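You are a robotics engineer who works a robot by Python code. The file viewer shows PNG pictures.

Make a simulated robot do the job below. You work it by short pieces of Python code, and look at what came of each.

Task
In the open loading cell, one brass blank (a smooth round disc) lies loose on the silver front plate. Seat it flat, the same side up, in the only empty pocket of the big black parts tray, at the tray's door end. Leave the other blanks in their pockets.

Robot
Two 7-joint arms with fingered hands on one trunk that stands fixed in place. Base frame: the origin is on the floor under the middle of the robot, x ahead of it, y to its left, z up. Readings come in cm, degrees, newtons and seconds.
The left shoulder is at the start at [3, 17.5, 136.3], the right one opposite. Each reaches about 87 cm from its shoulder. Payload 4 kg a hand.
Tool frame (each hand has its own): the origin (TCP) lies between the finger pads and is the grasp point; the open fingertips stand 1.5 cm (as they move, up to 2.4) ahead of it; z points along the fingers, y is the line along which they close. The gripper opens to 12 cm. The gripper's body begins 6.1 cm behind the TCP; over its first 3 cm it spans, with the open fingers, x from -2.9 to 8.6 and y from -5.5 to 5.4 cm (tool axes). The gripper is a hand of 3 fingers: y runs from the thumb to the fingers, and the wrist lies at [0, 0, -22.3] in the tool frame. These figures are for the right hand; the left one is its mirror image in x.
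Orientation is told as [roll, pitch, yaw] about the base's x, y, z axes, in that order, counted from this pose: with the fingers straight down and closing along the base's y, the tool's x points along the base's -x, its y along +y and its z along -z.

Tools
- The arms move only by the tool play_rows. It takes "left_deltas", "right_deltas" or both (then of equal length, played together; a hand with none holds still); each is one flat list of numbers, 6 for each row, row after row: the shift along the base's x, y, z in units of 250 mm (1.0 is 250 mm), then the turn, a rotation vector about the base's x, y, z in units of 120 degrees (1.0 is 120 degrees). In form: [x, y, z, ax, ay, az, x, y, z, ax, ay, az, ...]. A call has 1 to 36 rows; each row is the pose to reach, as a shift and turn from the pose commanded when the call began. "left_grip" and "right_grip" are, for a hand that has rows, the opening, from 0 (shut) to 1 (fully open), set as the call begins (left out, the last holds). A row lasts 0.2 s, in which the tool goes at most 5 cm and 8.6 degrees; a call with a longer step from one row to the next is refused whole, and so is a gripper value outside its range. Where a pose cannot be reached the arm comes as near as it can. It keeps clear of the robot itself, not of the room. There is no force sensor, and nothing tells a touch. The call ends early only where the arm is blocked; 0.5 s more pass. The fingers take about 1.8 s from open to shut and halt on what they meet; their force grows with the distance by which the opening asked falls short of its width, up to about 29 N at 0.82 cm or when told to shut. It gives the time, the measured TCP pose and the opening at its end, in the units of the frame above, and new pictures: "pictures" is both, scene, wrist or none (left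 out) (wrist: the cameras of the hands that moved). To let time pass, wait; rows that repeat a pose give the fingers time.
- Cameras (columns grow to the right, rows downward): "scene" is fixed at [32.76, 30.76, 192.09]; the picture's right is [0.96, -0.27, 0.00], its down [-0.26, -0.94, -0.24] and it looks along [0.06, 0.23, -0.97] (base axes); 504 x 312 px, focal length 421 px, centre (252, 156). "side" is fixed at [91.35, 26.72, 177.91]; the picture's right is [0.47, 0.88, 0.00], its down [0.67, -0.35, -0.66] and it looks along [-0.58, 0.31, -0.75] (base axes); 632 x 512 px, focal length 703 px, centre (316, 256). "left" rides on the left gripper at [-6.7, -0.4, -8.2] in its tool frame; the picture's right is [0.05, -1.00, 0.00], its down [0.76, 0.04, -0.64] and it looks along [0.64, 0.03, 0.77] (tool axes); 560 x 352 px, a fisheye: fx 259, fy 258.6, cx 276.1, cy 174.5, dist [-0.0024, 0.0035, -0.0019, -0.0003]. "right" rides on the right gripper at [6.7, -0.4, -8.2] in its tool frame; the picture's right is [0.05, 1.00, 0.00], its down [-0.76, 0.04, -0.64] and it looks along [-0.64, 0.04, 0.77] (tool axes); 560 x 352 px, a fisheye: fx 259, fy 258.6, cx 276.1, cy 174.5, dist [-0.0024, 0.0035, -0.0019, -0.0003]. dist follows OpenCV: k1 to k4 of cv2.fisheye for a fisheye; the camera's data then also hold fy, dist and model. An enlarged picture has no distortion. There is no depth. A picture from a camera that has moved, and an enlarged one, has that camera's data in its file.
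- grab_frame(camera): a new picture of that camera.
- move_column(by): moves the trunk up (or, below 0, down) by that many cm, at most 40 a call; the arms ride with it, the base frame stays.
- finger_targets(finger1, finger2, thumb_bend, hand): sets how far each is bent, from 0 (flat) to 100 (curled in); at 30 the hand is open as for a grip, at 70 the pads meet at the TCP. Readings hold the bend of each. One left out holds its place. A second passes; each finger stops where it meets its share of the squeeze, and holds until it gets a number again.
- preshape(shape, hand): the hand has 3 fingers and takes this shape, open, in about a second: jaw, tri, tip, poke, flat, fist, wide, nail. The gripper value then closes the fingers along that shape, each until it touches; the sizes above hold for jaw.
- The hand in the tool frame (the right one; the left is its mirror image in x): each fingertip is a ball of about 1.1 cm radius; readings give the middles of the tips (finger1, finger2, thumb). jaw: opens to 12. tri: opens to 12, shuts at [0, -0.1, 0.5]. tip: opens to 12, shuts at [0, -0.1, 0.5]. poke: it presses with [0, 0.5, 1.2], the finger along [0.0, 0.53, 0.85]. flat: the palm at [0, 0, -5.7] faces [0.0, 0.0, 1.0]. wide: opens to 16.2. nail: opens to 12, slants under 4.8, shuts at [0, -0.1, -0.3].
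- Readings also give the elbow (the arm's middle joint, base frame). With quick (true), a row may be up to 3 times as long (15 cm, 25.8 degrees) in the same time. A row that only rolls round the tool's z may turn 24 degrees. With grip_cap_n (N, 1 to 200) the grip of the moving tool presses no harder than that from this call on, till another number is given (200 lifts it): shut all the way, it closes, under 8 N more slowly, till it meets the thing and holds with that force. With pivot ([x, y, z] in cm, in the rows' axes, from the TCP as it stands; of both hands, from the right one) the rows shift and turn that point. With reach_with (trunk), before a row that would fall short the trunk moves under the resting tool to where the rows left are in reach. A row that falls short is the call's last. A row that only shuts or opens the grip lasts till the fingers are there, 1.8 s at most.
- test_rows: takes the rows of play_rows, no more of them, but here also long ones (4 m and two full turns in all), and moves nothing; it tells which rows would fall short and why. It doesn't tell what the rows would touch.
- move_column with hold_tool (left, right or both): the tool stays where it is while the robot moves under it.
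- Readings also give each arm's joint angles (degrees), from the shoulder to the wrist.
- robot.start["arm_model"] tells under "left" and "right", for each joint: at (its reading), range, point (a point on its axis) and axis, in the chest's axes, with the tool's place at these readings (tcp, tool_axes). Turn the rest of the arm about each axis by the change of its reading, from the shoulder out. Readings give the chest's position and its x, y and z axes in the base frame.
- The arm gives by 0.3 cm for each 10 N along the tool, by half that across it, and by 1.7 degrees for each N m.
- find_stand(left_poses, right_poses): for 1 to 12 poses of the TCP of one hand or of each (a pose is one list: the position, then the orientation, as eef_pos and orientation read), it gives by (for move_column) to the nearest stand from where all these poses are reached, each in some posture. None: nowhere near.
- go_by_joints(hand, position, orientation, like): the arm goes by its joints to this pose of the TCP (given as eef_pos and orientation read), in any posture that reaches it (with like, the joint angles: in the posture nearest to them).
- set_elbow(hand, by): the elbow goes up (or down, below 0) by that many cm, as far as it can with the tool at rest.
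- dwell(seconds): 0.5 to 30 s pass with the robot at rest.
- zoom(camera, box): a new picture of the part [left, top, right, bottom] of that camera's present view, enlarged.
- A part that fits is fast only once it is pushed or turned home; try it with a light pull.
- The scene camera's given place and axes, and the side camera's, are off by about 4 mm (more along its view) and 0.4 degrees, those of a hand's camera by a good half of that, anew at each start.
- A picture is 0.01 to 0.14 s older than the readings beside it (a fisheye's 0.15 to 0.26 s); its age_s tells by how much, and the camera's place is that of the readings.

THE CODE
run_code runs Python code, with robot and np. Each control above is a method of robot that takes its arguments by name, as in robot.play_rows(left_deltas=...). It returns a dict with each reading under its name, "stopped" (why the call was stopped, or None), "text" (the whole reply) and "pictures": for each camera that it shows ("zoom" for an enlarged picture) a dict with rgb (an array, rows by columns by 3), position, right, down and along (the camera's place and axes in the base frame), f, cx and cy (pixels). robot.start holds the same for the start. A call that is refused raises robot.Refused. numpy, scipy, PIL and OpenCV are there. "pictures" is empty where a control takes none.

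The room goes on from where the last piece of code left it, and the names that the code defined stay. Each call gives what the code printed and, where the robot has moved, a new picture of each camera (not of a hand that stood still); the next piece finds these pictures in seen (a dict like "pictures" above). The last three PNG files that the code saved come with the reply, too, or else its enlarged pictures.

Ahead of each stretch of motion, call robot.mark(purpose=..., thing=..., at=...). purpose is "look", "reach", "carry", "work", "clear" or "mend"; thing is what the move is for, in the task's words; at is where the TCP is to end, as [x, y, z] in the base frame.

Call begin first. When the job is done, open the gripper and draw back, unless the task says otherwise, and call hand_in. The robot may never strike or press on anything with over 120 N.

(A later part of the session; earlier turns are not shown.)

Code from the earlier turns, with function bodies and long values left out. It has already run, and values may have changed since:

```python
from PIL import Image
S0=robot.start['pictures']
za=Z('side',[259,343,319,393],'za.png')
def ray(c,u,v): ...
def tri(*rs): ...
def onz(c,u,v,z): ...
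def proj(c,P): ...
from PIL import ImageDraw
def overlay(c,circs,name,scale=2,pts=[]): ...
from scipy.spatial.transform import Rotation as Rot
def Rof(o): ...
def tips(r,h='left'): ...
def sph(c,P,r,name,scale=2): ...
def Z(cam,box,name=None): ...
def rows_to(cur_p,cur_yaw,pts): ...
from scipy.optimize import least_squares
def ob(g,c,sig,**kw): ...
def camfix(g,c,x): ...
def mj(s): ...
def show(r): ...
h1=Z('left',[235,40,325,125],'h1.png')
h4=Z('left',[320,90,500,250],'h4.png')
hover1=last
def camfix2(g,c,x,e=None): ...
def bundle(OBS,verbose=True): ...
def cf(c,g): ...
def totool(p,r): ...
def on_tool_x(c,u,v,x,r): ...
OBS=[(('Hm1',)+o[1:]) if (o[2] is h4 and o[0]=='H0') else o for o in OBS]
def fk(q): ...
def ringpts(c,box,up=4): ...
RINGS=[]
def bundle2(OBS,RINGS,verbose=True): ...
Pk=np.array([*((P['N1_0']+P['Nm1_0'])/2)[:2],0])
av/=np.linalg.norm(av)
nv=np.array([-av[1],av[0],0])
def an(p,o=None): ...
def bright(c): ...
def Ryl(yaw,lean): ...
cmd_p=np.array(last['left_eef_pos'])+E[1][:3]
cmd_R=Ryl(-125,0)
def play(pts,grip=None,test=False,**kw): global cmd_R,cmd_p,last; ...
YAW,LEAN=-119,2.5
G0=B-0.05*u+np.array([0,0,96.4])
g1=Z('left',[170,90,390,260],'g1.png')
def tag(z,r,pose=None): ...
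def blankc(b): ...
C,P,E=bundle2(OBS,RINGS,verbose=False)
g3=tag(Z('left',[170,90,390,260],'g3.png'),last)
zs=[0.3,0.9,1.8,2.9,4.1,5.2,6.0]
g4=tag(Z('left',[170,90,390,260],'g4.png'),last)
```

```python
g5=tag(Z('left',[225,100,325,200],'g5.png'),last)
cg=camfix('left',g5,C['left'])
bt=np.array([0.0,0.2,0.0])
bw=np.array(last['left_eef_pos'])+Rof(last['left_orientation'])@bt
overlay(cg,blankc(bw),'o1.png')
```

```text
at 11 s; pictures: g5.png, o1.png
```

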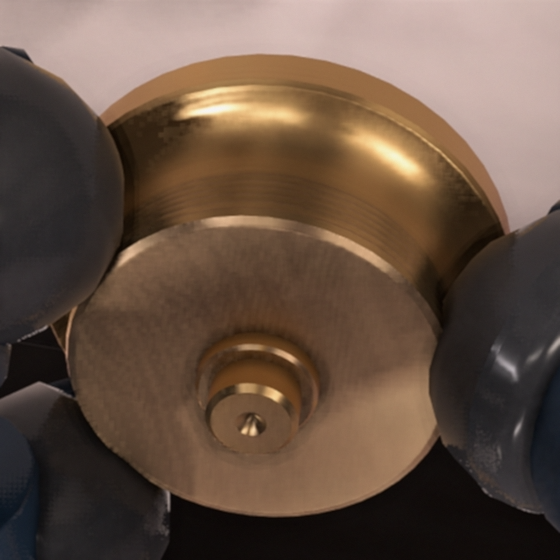

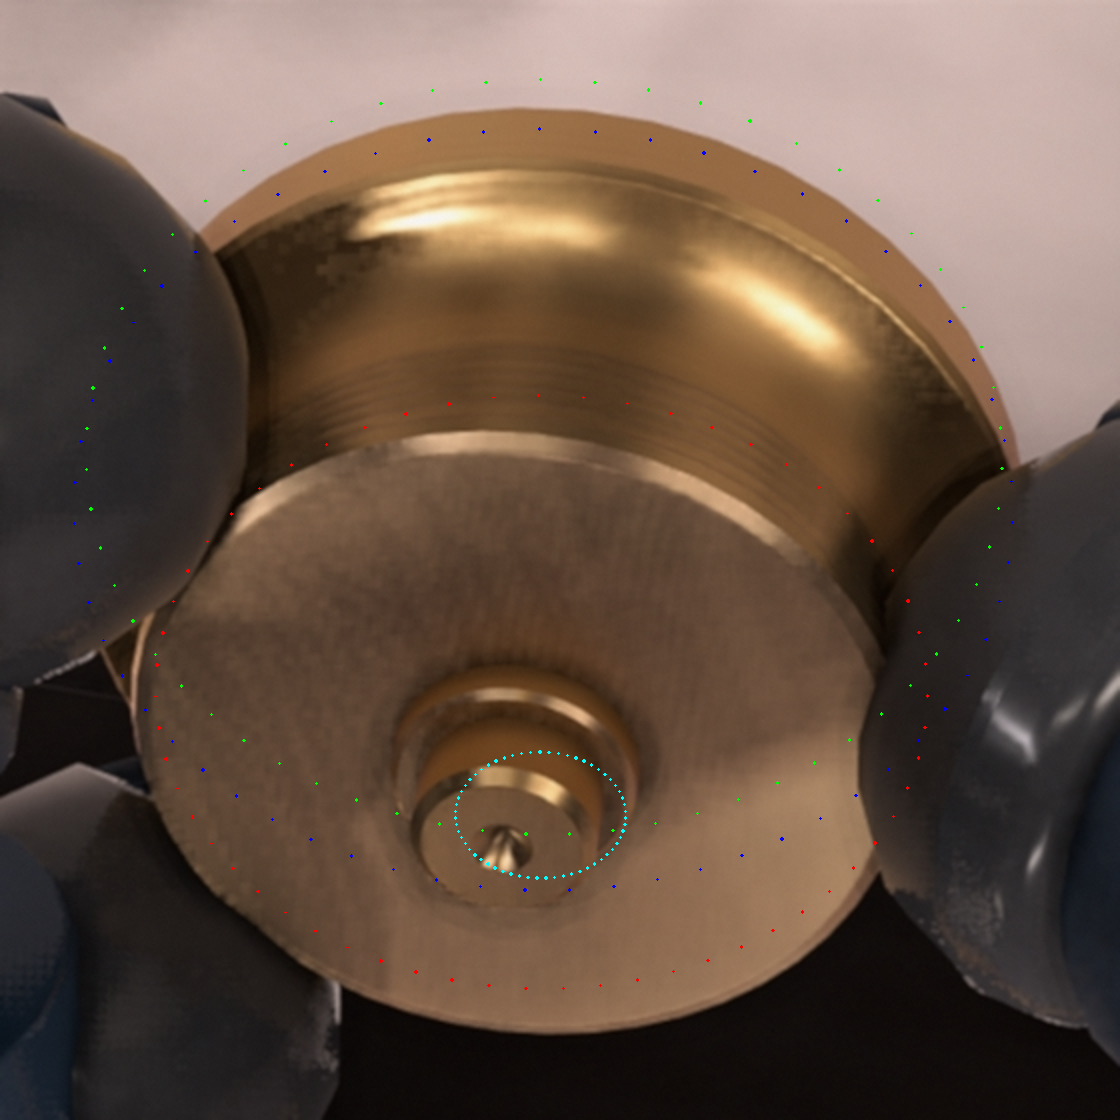

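```python
tt=np.linspace(0,2*np.pi,720,endpoint=False)[:,None]
def frame(n):
    n=n/np.linalg.norm(n);e1=np.cross([0,1,0],n);e1/=np.linalg.norm(e1);return e1,np.cross(n,e1),n
def circ3(b,n,dz,r):
    e1,e2,n=frame(n);return b+dz*n+r*(np.cos(tt)*e1+np.sin(tt)*e2)
def edist(el,h):
    D=h[:,None,:]-el[None];i=np.argmin((D**2).sum(2),1);M=len(el)
    tg=el[(i+1)%M]-el[i-1];tg/=np.linalg.norm(tg,axis=1)[:,None]
    dd=D[np.arange(len(h)),i];return dd[:,0]*tg[:,1]-dd[:,1]*tg[:,0]
def snap(c,el,rng=4,minc=12):
    # sub-pixel edge search along the normals of a projected curve
    from scipy.ndimage import map_coordinates,gaussian_filter
    im=gaussian_filter(c['rgb'].astype(float),(0.7,0.7,0));out=[]
    s=np.arange(-rng,rng+.01,.25)
    for p,tg in el:
        nn=np.array([tg[1],-tg[0]]);nn/=np.linalg.norm(nn)
        q=p[None]+s[:,None]*nn
        v=np.stack([map_coordinates(im[...,k],[q[:,1],q[:,0]],order=1) for k in range(3)],1)
        g=np.linalg.norm(np.gradient(v,axis=0),axis=1)*4;i=np.argmax(g)
        if 0<i<len(s)-1 and g[i]>minc/3: out.append(q[i])
    return np.array(out)
def fitblank(c,top,bot,nub,b0,dims=(-0.58,1.55,-2.1,2.02)):
    def f(x):
        b=x[:3];n=np.array([x[3],x[4],1.])
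        return np.r_[edist(proj(c,circ3(b,n,dims[0],dims[1])),top),edist(proj(c,circ3(b,n,dims[2],dims[3])),bot),2*(proj(c,b)[0]-nub)]
    s=least_squares(f,np.r_[b0,0,0]);n=frame(np.array([s.x[3],s.x[4],1.]))[2]
    print('fit rms',np.sqrt((s.fun**2).mean()))
    return s.x[:3],n
def ovblank(c,b,n,name,extra=[]):
    overlay(c,extra,name,pts=[(circ3(b,n,dz,r)[::12],col) for dz,r,col in[(-.58,1.55,'red'),(-2.1,2.02,'lime'),(-1.72,2.02,'blue'),(0,.02,'cyan')]])
top=(np.array([(240,512),(300,472),(400,440),(490,430),(600,444),(700,481),(790,535),(345,990),(450,1024),(550,1034),(650,1022),(750,985),(830,930),(872,878)])+.5)/2-.5
bot=(np.array([(203,230),(260,186),(330,148),(420,119),(520,107),(620,115),(720,146),(800,186),(880,245),(950,320),(995,393),(1015,450)])+.5)/2-.5
b,n=fitblank(cg,top,bot,np.array([251.3,424.3]),bw)
Rl=Rof(last['left_orientation'])
print('nub in tool',totool(b,last),'base in tool',totool(b-2.1*n,last),'normal',n*57.3,'in tool',Rl.T@n*57.3)
ovblank(cg,b,n,'o1.png')
```

```text
fit rms 1.8740594070086327
nub in tool [ 0.02  0.35 -0.2 ] base in tool [-0.02  0.17  1.89] normal [ 3.69 -3.23 57.09] in tool [  1.16   4.8  -57.09]
at 11 s; pictures: o1.png
```

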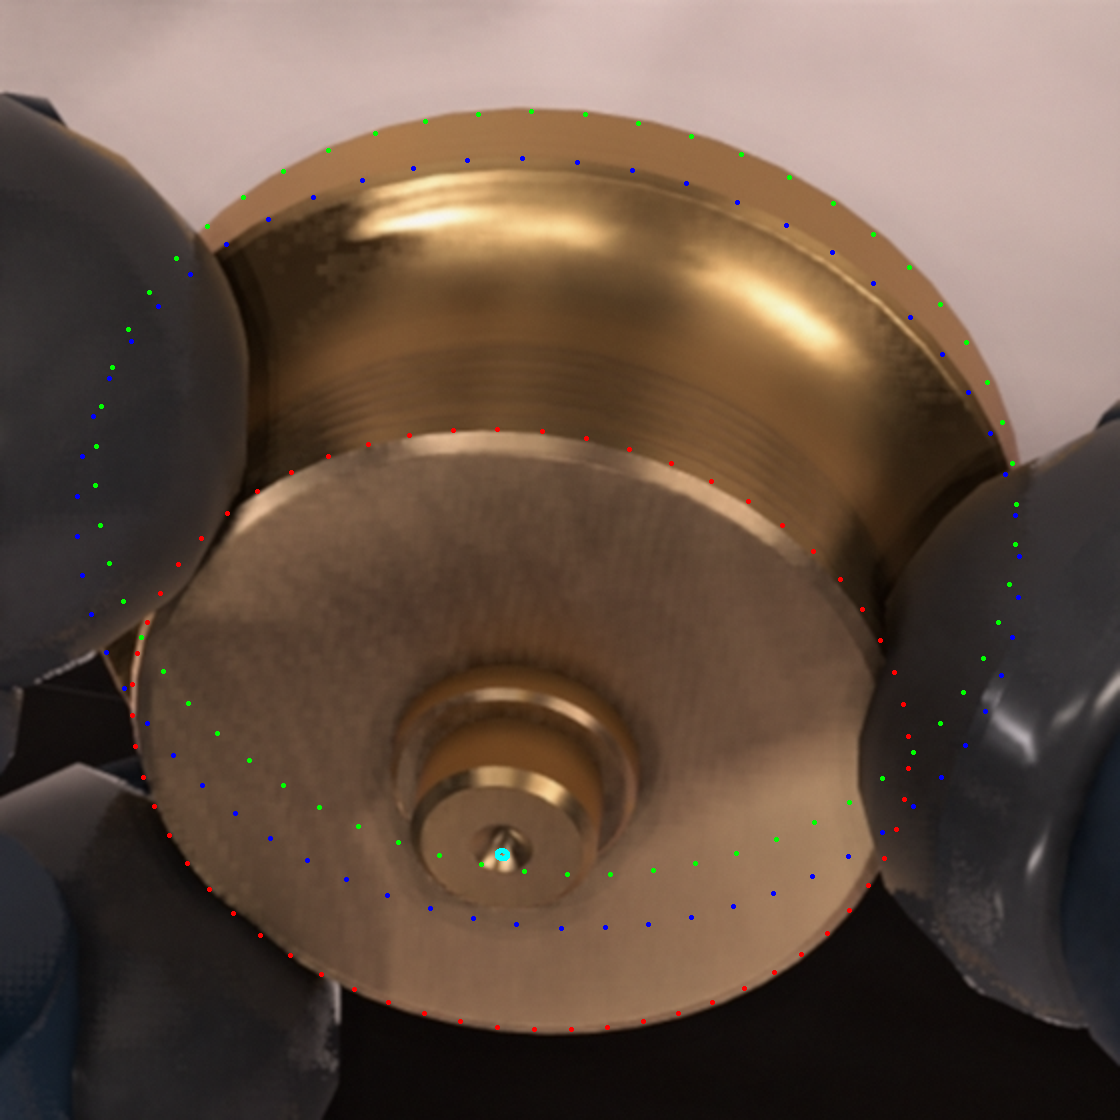

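```python
def edgepts(c,b,n,dz,r,sel,rng):
    X=circ3(b,n,dz,r);el=proj(c,X)
    v=c['position']-b;v[2]=0;v/=np.linalg.norm(v);w=np.cross([0,0,1],v)
    d=X-(b+dz*n);ang=np.degrees(np.arctan2(d@w,d@v))
    L=[(el[i],el[(i+1)%720]-el[i-1]) for i in range(0,720,6) if any(a<=ang[i]<=bb for a,bb in sel)]
    return snap(c,L,rng)
up=np.array([0,0,1.])
views=[(cf(g1,'left'),3),(cf(h1,'left'),4),(cf(za,'side'),4)]
ED=[]
for c,rg in views:
    t_=edgepts(c,P['B'],up,-.58,1.55,[(-180,-125),(125,180)],rg)
    b_=edgepts(c,P['B'],up,-2.1,2.03,[(-65,65)],rg)
    ED.append((t_,b_));print(len(t_),len(b_))
def f(x):
    r=[]
    for k,((c,_),(t_,b_)) in enumerate(zip(views,ED)):
        s=np.linalg.norm(c['position']-P['B'])/c['f']*100
        bb=P['B']+np.array([x[4+2*k],x[5+2*k],0])
        r+=list(s*edist(proj(c,circ3(bb,up,x[0],x[1])),t_))+list(s*edist(proj(c,circ3(bb,up,x[2],x[3])),b_))
    return np.r_[r,x[4:]*300]
s=least_squares(f,np.r_[-.58,1.55,-2.1,2.02,np.zeros(6)],loss='soft_l1');print(np.round(s.x,3).tolist(),np.sqrt((s.fun**2).mean()))
dims=s.x[:4]
t5=edgepts(cg,b,n,-.58,1.55,[(-180,-135),(135,180)],5);b5=edgepts(cg,b,n,-2.1,2.03,[(-65,65)],5)
def dots(c,L,name):
    im=Image.fromarray(c['rgb']).resize((c['rgb'].shape[1]*2,c['rgb'].shape[0]*2),Image.BICUBIC);d=ImageDraw.Draw(im)
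    for p in L:
        for u,v in (p+.5)*2-.5: d.ellipse([u-1.5,v-1.5,u+1.5,v+1.5],fill='lime')
    im.save(name)
dots(cg,[t5,b5],'o1.png');dots(g1,ED[0],'o2.png');dots(h1,ED[1],'o3.png')
```

```text
35 37
31 39
18 41
[-0.598, 1.533, -2.052, 2.04, -0.0, -0.019, 0.005, 0.011, 0.011, -0.001] 1.5864780936191865
at 11 s; pictures: o1.png, o2.png, o3.png
```

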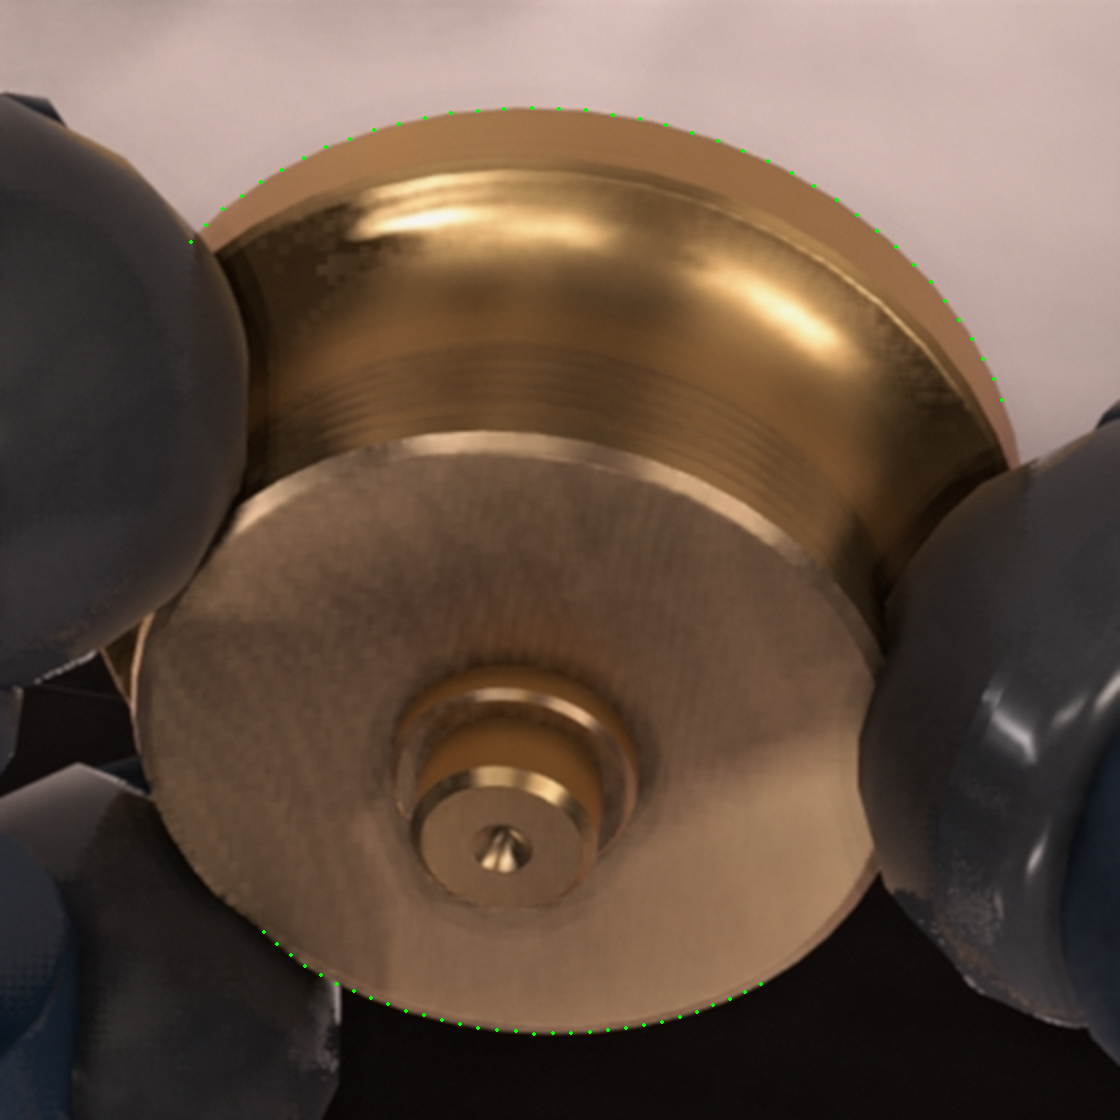

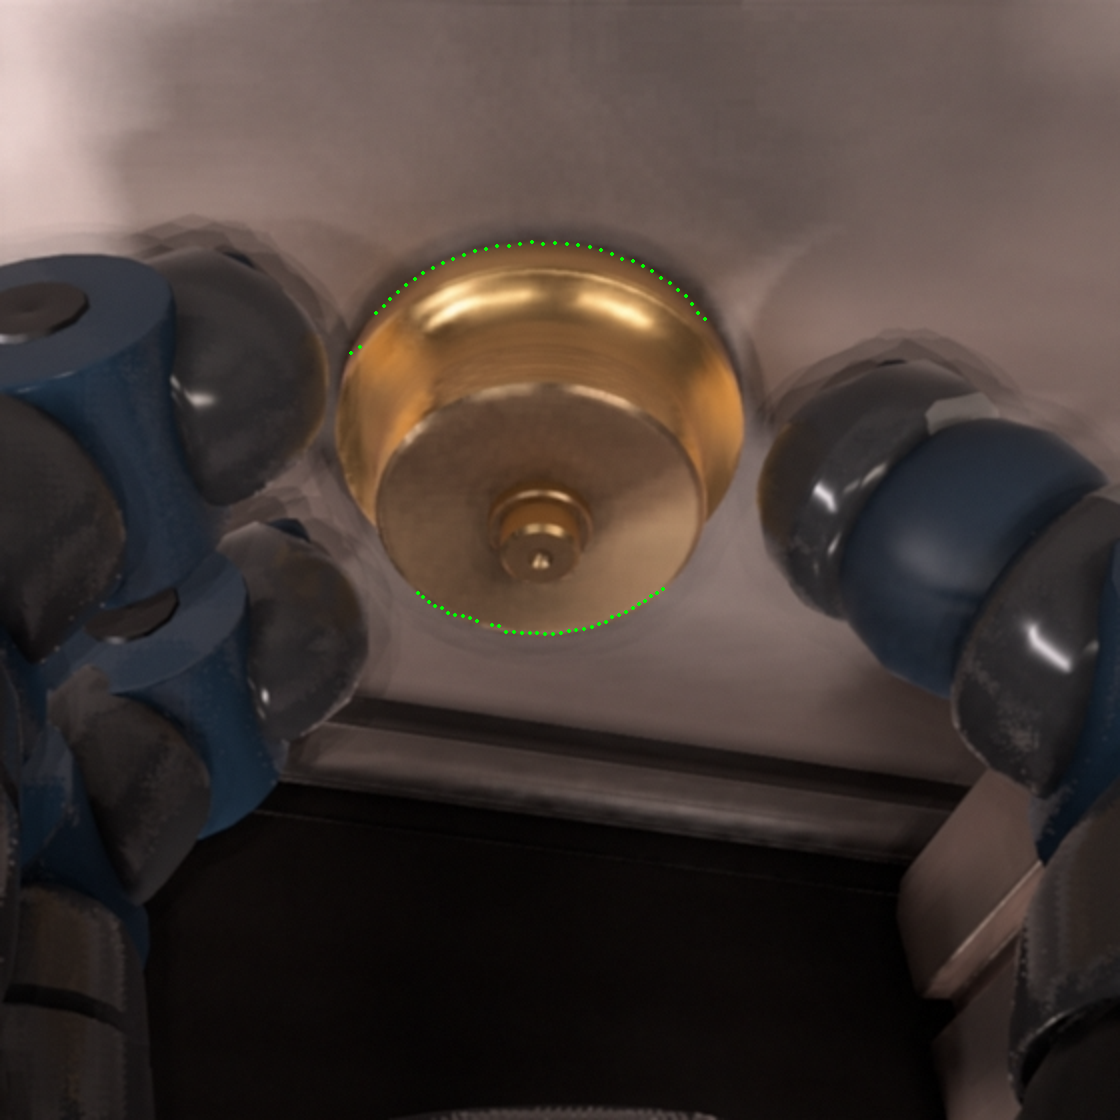

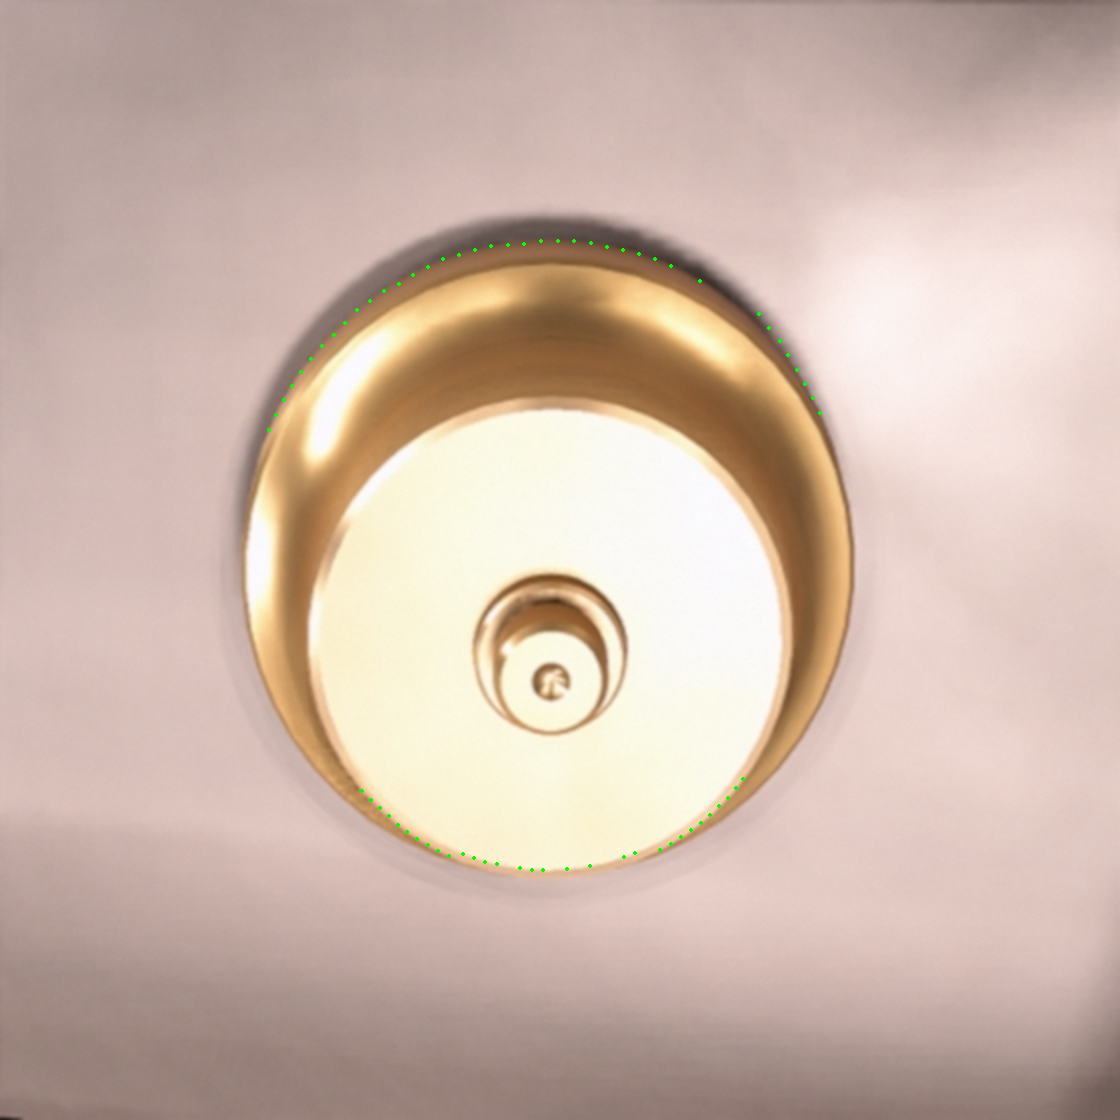

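```python
near=top[:7]
top5=np.vstack([t5,near,(np.array([(134,700),(136,660),(146,625),(830,930),(872,878)])+.5)/2-.5]);bot5=np.vstack([b5[1:] if b5[0][0]<100 else b5,bot[-1:]]);bot5=bot5[bot5[:,0]>100]
def fit2(c,top,bot,nub,b0,n0):
    def f(x):
        b=x[:3];n=np.array([x[3],x[4],1.])
        return np.r_[edist(proj(c,circ3(b,n,x[5],1.545)),top),edist(proj(c,circ3(b,n,x[6],x[7])),bot),3*(proj(c,b)[0]-nub),(x[5]+.6)/.03,(x[6]+2.06)/.03,(x[7]-2.04)/.01]
    s=least_squares(f,np.r_[b0,n0[:2],-.6,-2.06,2.04]);n=frame(np.array([s.x[3],s.x[4],1.]))[2]
    print('fit rms',np.sqrt((s.fun**2).mean()),s.x[5:].round(3).tolist())
    return s.x[:3],n,s.x[:3]+s.x[6]*n
b,n,base=fit2(cg,top5,bot5,np.array([251.3,424.3]),b,n)
base_t=totool(base,last);n_t=Rl.T@n
print('nub',totool(b,last),'base',base_t,'n world',n*57.3,'n tool',n_t*57.3)
```

```text
fit rms 0.5837128857893418 [-0.54, -2.077, 2.044]
nub [ 0.03  0.35 -0.15] base [-0.    0.16  1.91] n world [ 3.85 -3.73 57.05] n tool [  0.8    5.18 -57.06]
at 11 s; pictures: none, as the robot has not moved
```

```python
from scipy.spatial.transform import Slerp
def playR(pts,grip=None,test=False,**kw):
    global cmd_p,cmd_R,last
    rows=[]
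    for p,R in pts: rows+=list((np.array(p)-cmd_p)/25.)+list(np.degrees((R*cmd_R.inv()).as_rotvec())/120.)
    rows=[float(x) for x in rows]
    if test: print(robot.test_rows(left_deltas=rows)['text']);return
    a=dict(left_deltas=rows,**kw)
    if grip is not None: a['left_grip']=grip
    last=robot.play_rows(**a)
    cmd_p=np.array(pts[-1][0],float);cmd_R=pts[-1][1]
    show(last);print('fk',fk(last['left_joint angles'])[2]+last['chest position'],'cmd',cmd_p);return last
def align(n):
    ax=np.cross(n,up);return Rot.from_rotvec(ax/np.linalg.norm(ax)*np.arccos(n[2]))
dR=Rot.from_euler('z',5,degrees=True)*align(n)
R2=dR*cmd_R
Pk=np.array([*((P['N1_0']+P['Nm1_0'])/2)[:2],0])
Hov=Pk+np.array([0,0,100.0])-dR.apply(Rl@base_t)
print(Hov,R2.as_euler('xyz',degrees=True))
sl=Slerp([0,1],Rot.concatenate([cmd_R,R2]))
# cubic Bezier: straight up first, straight down last
c0=cmd_p.copy();c1=c0+[0,0,5.2];c2=Hov+[0,0,5.6];c3=Hov
ss=np.linspace(0,1,400)[:,None];bz=(1-ss)**3*c0+3*(1-ss)**2*ss*c1+3*(1-ss)*ss**2*c2+ss**3*c3
L=np.r_[0,np.cumsum(np.linalg.norm(np.diff(bz,axis=0),axis=1))];L/=L[-1]
N=16;pts=[]
for i in range(1,N+1):
    s=mj(i/N);p=np.array([np.interp(s,L,bz[:,k]) for k in range(3)])
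    pts.append((p,sl(mj(min(1,i/(N-3))))));print(an(p),an(p,Pk)[:2])
robot.mark(purpose='carry',thing='loose brass blank',at=[float(Hov[0]),float(Hov[1]),100.6])
playR(pts)
```

```text
[ 45.5   64.08 101.89] [   5.18    1.1  -113.84]
[ -0.05  -0.01 102.62] [ 10.26 -12.52]
[ -0.15   0.1  103.23] [ 10.17 -12.41]
[ -0.48   0.49 104.06] [  9.83 -12.02]
[ -1.12   1.24 104.86] [  9.19 -11.27]
[ -2.     2.28 105.48] [  8.31 -10.24]
[ -3.06   3.51 105.91] [ 7.26 -9.  ]
[ -4.21   4.87 106.15] [ 6.1  -7.65]
[ -5.41   6.27 106.19] [ 4.9  -6.24]
[ -6.61   7.68 106.05] [ 3.7  -4.84]
[ -7.75   9.02 105.72] [ 2.56 -3.5 ]
[ -8.78  10.23 105.19] [ 1.53 -2.29]
[ -9.64  11.23 104.47] [ 0.68 -1.29]
[-10.23  11.93 103.59] [ 0.08 -0.59]
[-10.53  12.27 102.73] [-0.21 -0.24]
[-10.61  12.37 102.11] [-0.29 -0.15]
[-10.61  12.37 101.89] [-0.3  -0.14]
stopped None t 14.3
eef_pos [45.36, 63.87, 101.95]
orientation [5.2, 1.2, -113.8]
finger_gap 0.02
bend [73.0, 74.0, 70.0]
fingertips [[-1.61, 0.4, 0.48], [1.61, 0.53, 0.4], [-0.07, -0.6, 0.15]]
joint angles [52.7, 68.3, 8.5, 37.0, -18.5, 57.8, -68.1]
elbow [23.05, 44.3, 136.3]
fk [ 45.35  64.08 101.93] cmd [ 45.5   64.08 101.89]
at 14 s; pictures: scene, left, side
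```

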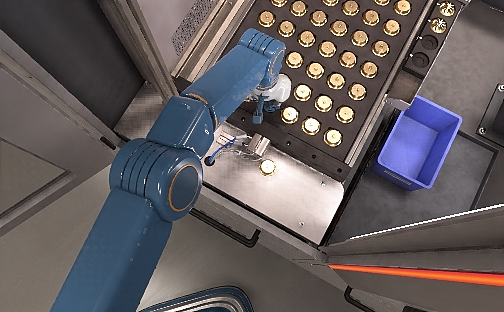

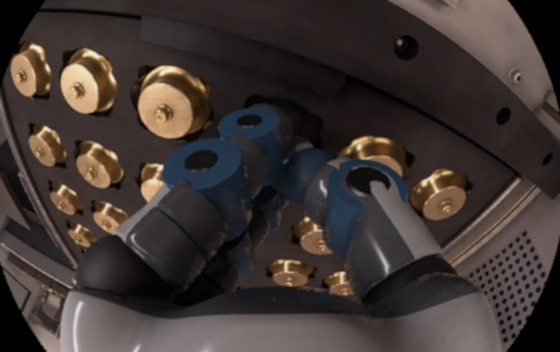

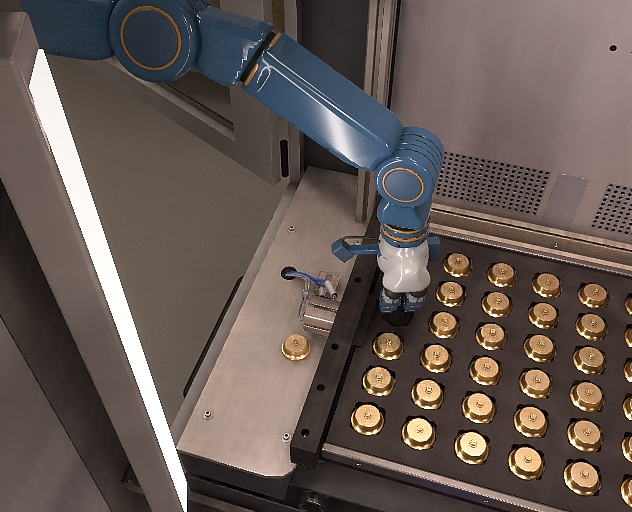

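```python
drop_r=last
m1=Z('side',[262,315,332,375],'m1.png')
m2=Z('scene',[235,130,305,185],'m2.png')
m3=tag(Z('left',[170,70,390,240],'m3.png'),last)
```

```text
at 14 s; pictures: m1.png, m2.png, m3.png
```

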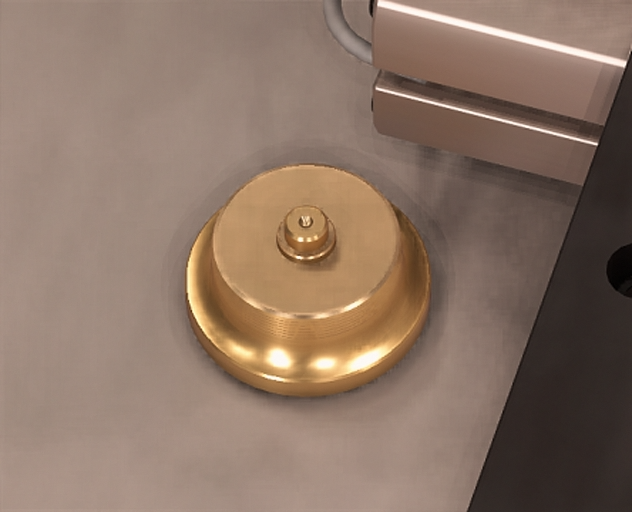

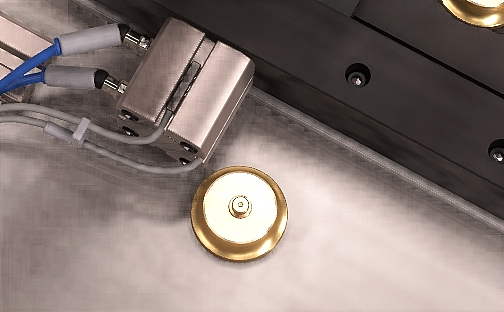

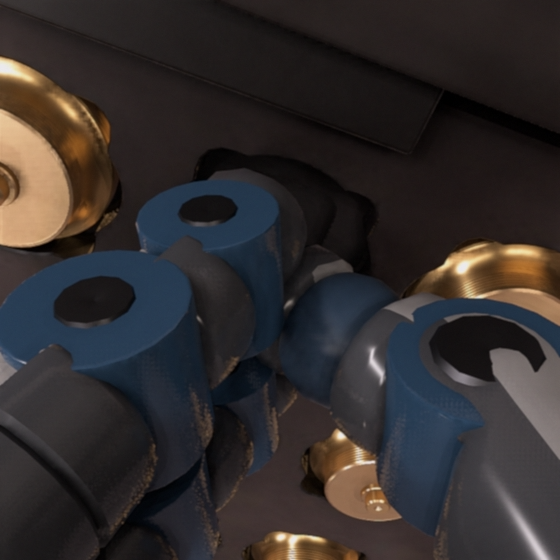

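```python
B2,e=tri(ray(cf(m1,'side'),306,221),ray(cf(m2,'scene'),240.5,204.5));print(B2,e,an(B2))
a=np.hstack([g3['rgb'][90:400,80:480],g4['rgb'][90:400,80:480]])
Image.fromarray(a).resize((1600,620),Image.BICUBIC).save('o1.png')
Image.fromarray(np.clip(((g3['rgb']/255.+g4['rgb']/255.)/2)**0.7*255,0,255).astype(np.uint8)[90:400,80:480]).resize((1200,930),Image.BICUBIC).save('o2.png')
```

```text
[41.7  50.15 96.39] [0.002, 0.002] [-3.46 -0.17 96.39]
at 14 s; pictures: o1.png, o2.png
```

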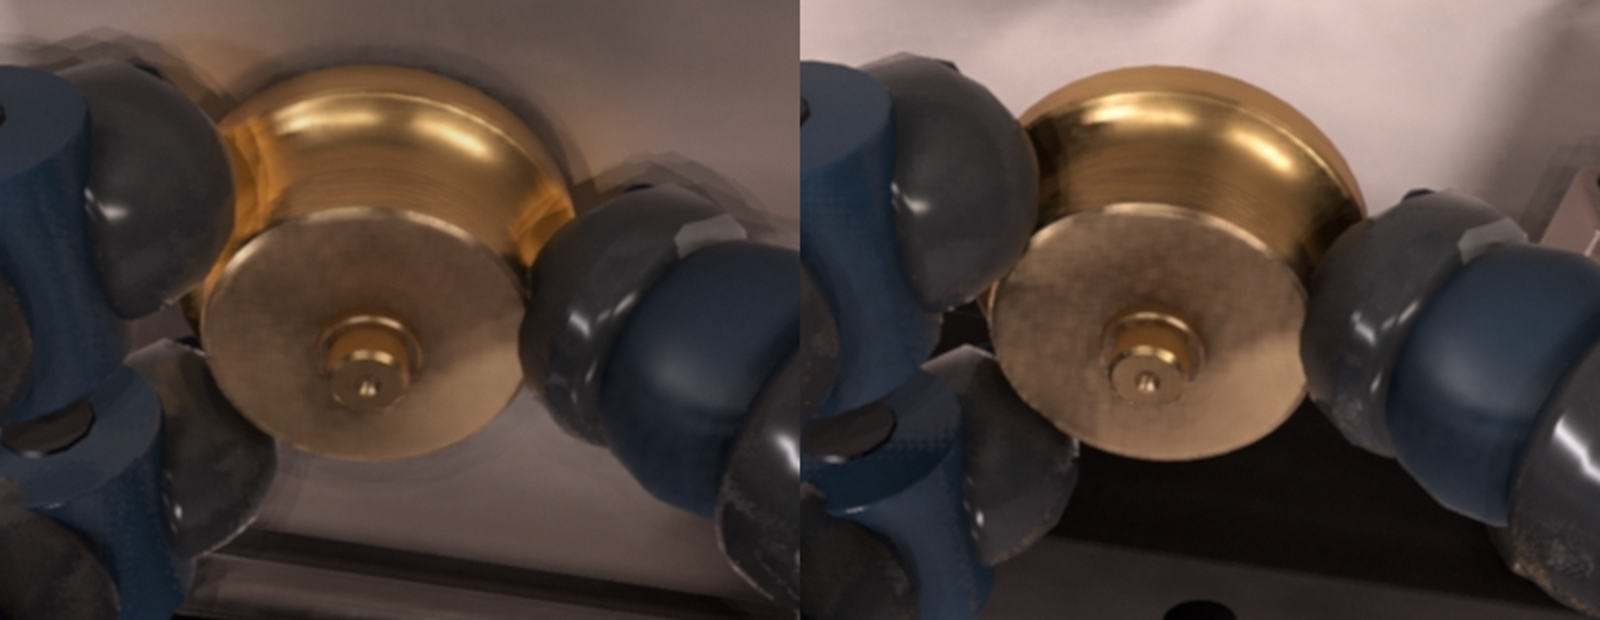

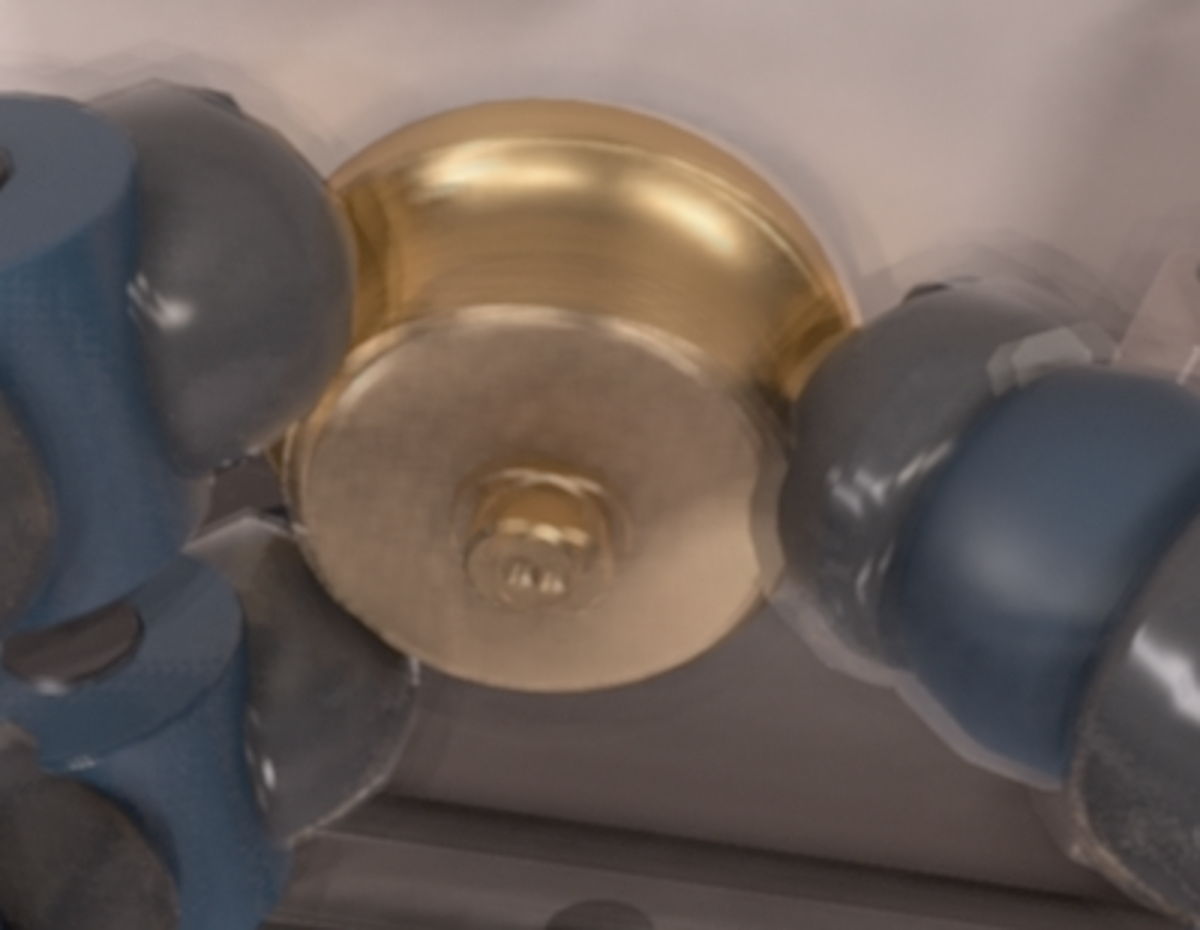

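```python
s0=tag(dict(S0['left']),robot.start)
for nm,c,r,u,v in [('12',s0,robot.start,437,181),('4.6',h4,hover1,287,312),('0',m3,drop_r,487,347)]:
    print(nm,on_tool_x(camfix('left',c,C['left']),u,v,-1.35,r),r['left_fingertips'][2])
c=camfix('left',s0,C['left'])
print('open thumb ring outer',on_tool_x(c,473,200,-1.35,robot.start),'finger PIP',on_tool_x(c,94,172,-2.8,robot.start),'DIP',on_tool_x(c,107,138,-2.8,robot.start))
Image.fromarray(S0['left']['rgb']).crop((360,120,500,300)).resize((700,900),Image.BICUBIC).save('o1.png')
n1=Z('side',[150,270,350,480],'n1.png')
n2=Z('scene',[190,130,350,270],'n2.png')
```

```text
12 [-1.35 -5.65 -2.27] [0.04, -7.16, 0.34]
4.6 [-1.35 -5.71 -2.33] [-0.01, -3.58, 0.29]
0 [-1.35 -3.04 -2.14] [-0.07, -0.6, 0.15]
open thumb ring outer [-1.35 -6.74 -3.34] finger PIP [-2.8   5.99 -2.78] DIP [-2.8   6.77 -0.59]
at 14 s; pictures: o1.png, n1.png, n2.png
```

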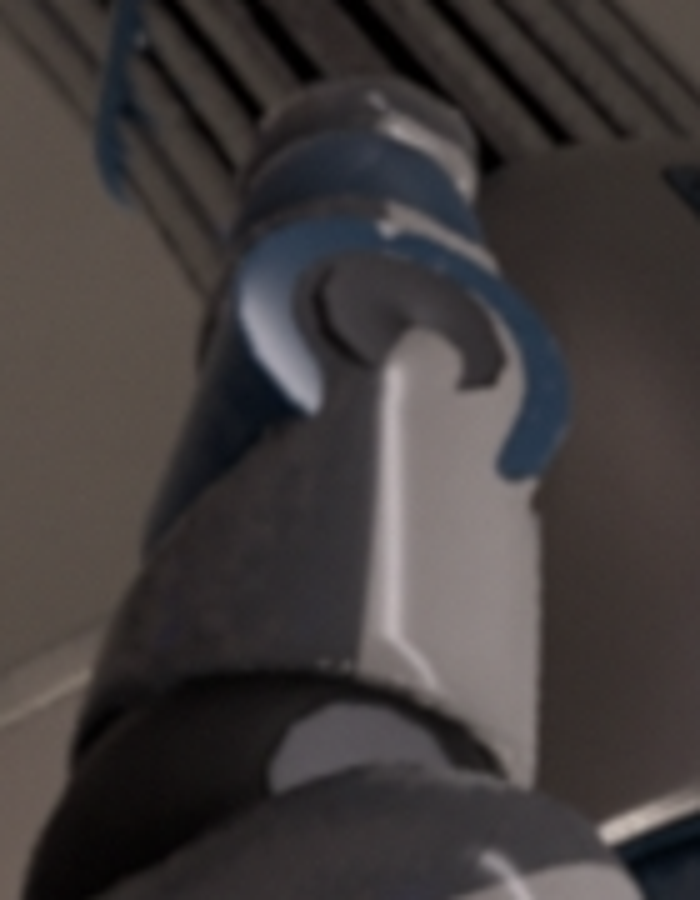

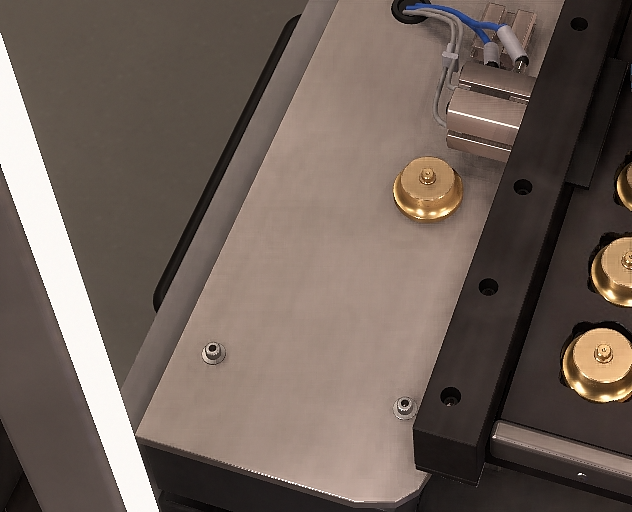

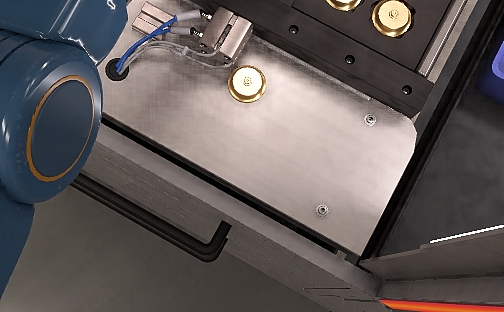

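```python
n1_=cf(n1,'side');print('plate front edge',[an(onz(n1_,u,v,94.33),B2*[1,1,0]) for u,v in[(338,0),(137,436)]])
Bn=B2*np.array([1,1,0])
def dirv(deg): return av*np.cos(np.radians(deg))+nv*np.sin(np.radians(deg))
def RPY(r,p,y): return Rot.from_euler('xyz',[r,p,y],degrees=True)
GAM=274;YAW3=np.degrees(np.arctan2(*dirv(GAM)[1::-1]))-90
if YAW3>0: YAW3-=360
R3=RPY(2.5,0,YAW3);print(YAW3,R3.apply([0,1,0]),dirv(GAM))
H3=Bn+(3.05-6.3)*dirv(94)+np.array([0,0,104.0])
e0=cmd_R.as_euler('xyz',degrees=True)
c0=cmd_p.copy();c1=c0+[0,0,7.5];c2=H3+[0,0,5.0];c3=H3
bz=(1-ss)**3*c0+3*(1-ss)**2*ss*c1+3*(1-ss)*ss**2*c2+ss**3*c3
L=np.r_[0,np.cumsum(np.linalg.norm(np.diff(bz,axis=0),axis=1))];L/=L[-1]
N=19;pts=[]
for i in range(1,N+1):
    s=i/N;w=0.35*s+0.65*mj(s);p=np.array([np.interp(w,L,bz[:,k]) for k in range(3)])
    w2=0.1*s+0.9*mj(s)
    pts.append((p,RPY(*(e0+(np.array([2.5,0,YAW3])-e0)*w2))))
print(H3,[round(p[2],1) for p,_ in pts])
playR(pts+[(H3-[0,0,8],R3)],test=True)
```

```text
plate front edge [array([-12.15,  -9.97,  94.33]), array([18.75, -9.87, 94.33])]
-220.96286921684904 [-0.65 -0.75  0.04] [-0.66 -0.76  0.  ]
[ 39.57  47.69 104.  ] [np.float64(102.4), np.float64(103.1), np.float64(104.0), np.float64(104.8), np.float64(105.6), np.float64(106.3), np.float64(106.9), np.float64(107.3), np.float64(107.5), np.float64(107.6), np.float64(107.6), np.float64(107.5), np.float64(107.3), np.float64(106.9), np.float64(106.4), np.float64(105.8), np.float64(105.2), np.float64(104.5), np.float64(104.0)]
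every row is in reach
left fingertips at the last pose, as now bent (base frame): [[37.8, 48.2, 95.5], [40.2, 46.1, 95.4], [39.8, 48.0, 95.8]]
at 14 s; pictures: scene, side
```

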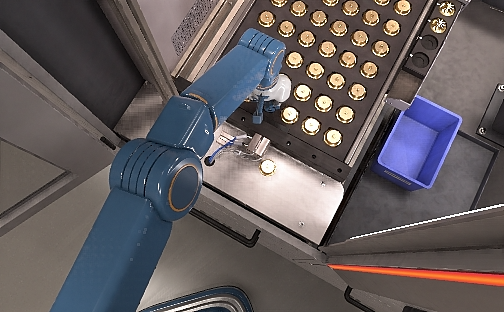

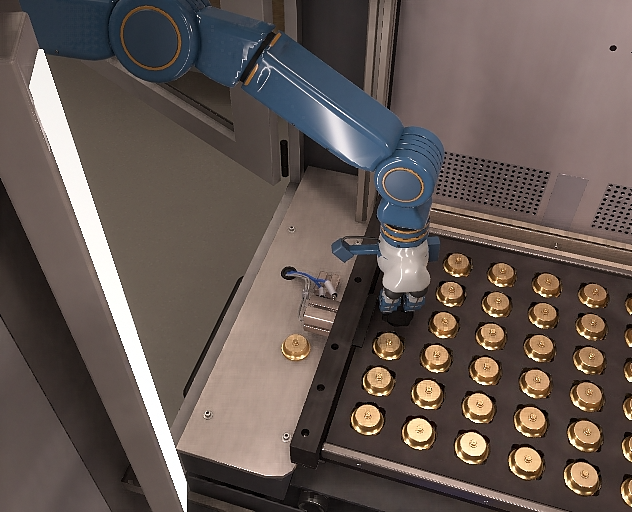

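```python
robot.mark(purpose='mend',thing='loose brass blank',at=[float(H3[0]),float(H3[1]),96.3])
playR(pts,grip=0.68)
hover2=last
q1=tag(Z('left',[150,0,450,230],'q1.png'),last,3)
```

```text
stopped None t 18.7
eef_pos [39.37, 47.37, 103.91]
orientation [2.7, 0.1, 139.1]
finger_gap 8.18
bend [43.0, 43.0, 43.0]
fingertips [[-1.52, 5.13, 0.51], [1.49, 5.11, 0.49], [-0.02, -5.31, 0.3]]
joint angles [55.8, 46.3, 21.1, 93.3, -48.0, 41.4, -136.3]
elbow [18.79, 44.36, 148.51]
fk [ 39.35  47.61 103.99] cmd [ 39.57  47.69 104.  ]
at 19 s; pictures: scene, left, side, q1.png
```

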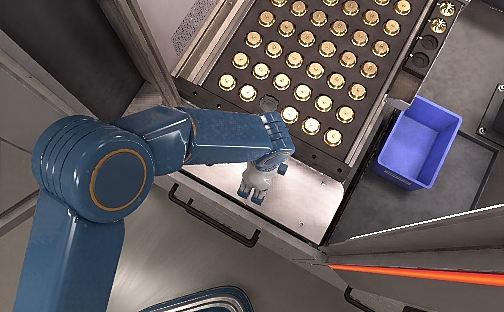

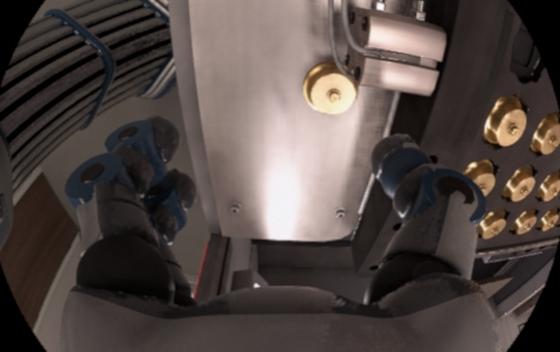

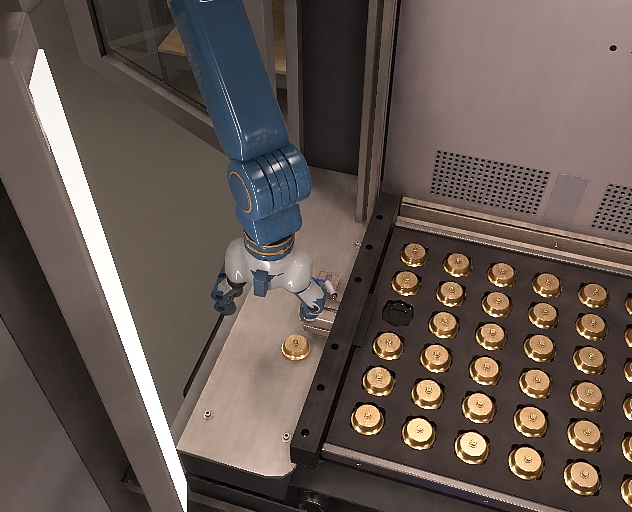

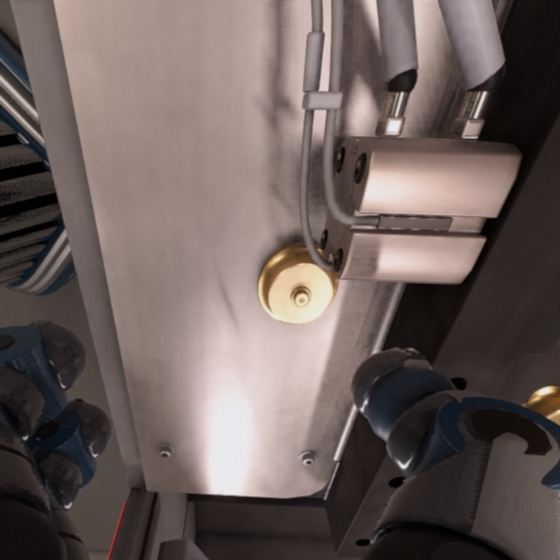

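```python
q2=tag(Z('left',[295,55,375,125],'q2.png'),last,3)
q3=tag(Z('left',[215,175,395,285],'q3.png'),last,3)
q4=Z('side',[200,255,350,370],'q4.png')
```

```text
at 19 s; pictures: q2.png, q3.png, q4.png
```

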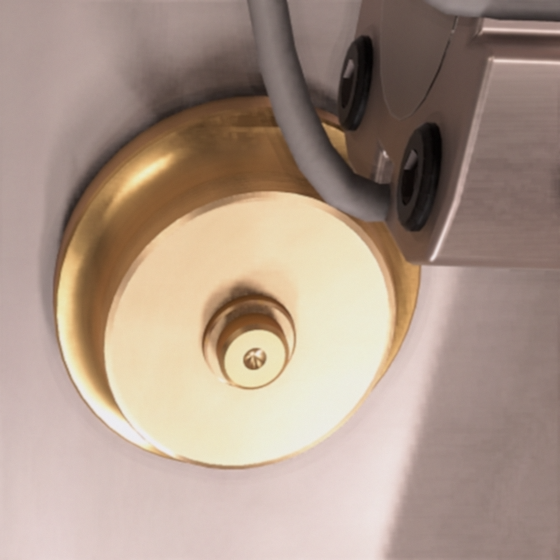

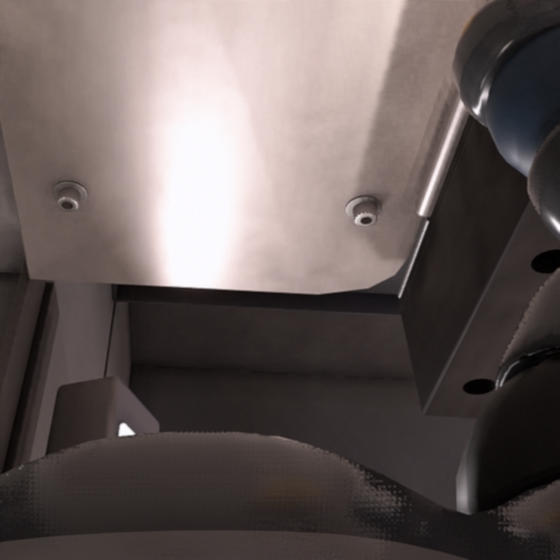

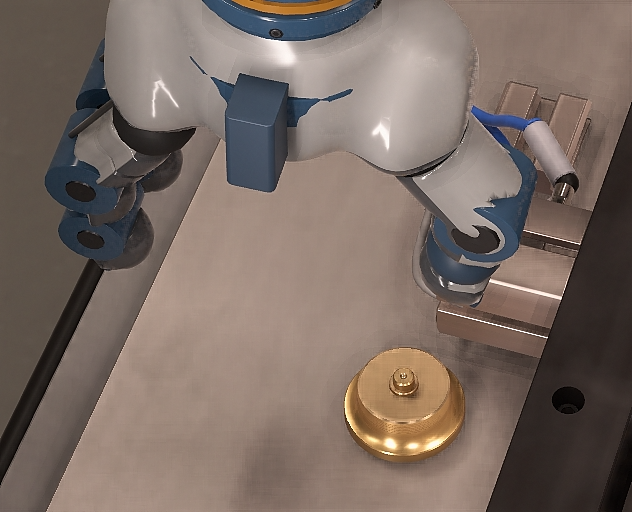

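```python
q5=tag(Z('left',[470,100,545,165],'q5.png'),last,3)
q6=tag(Z('left',[360,115,500,255],'q6.png'),last,3)
q7=Z('scene',[225,145,305,215],'q7.png')
```

```text
at 19 s; pictures: q5.png, q6.png, q7.png
```

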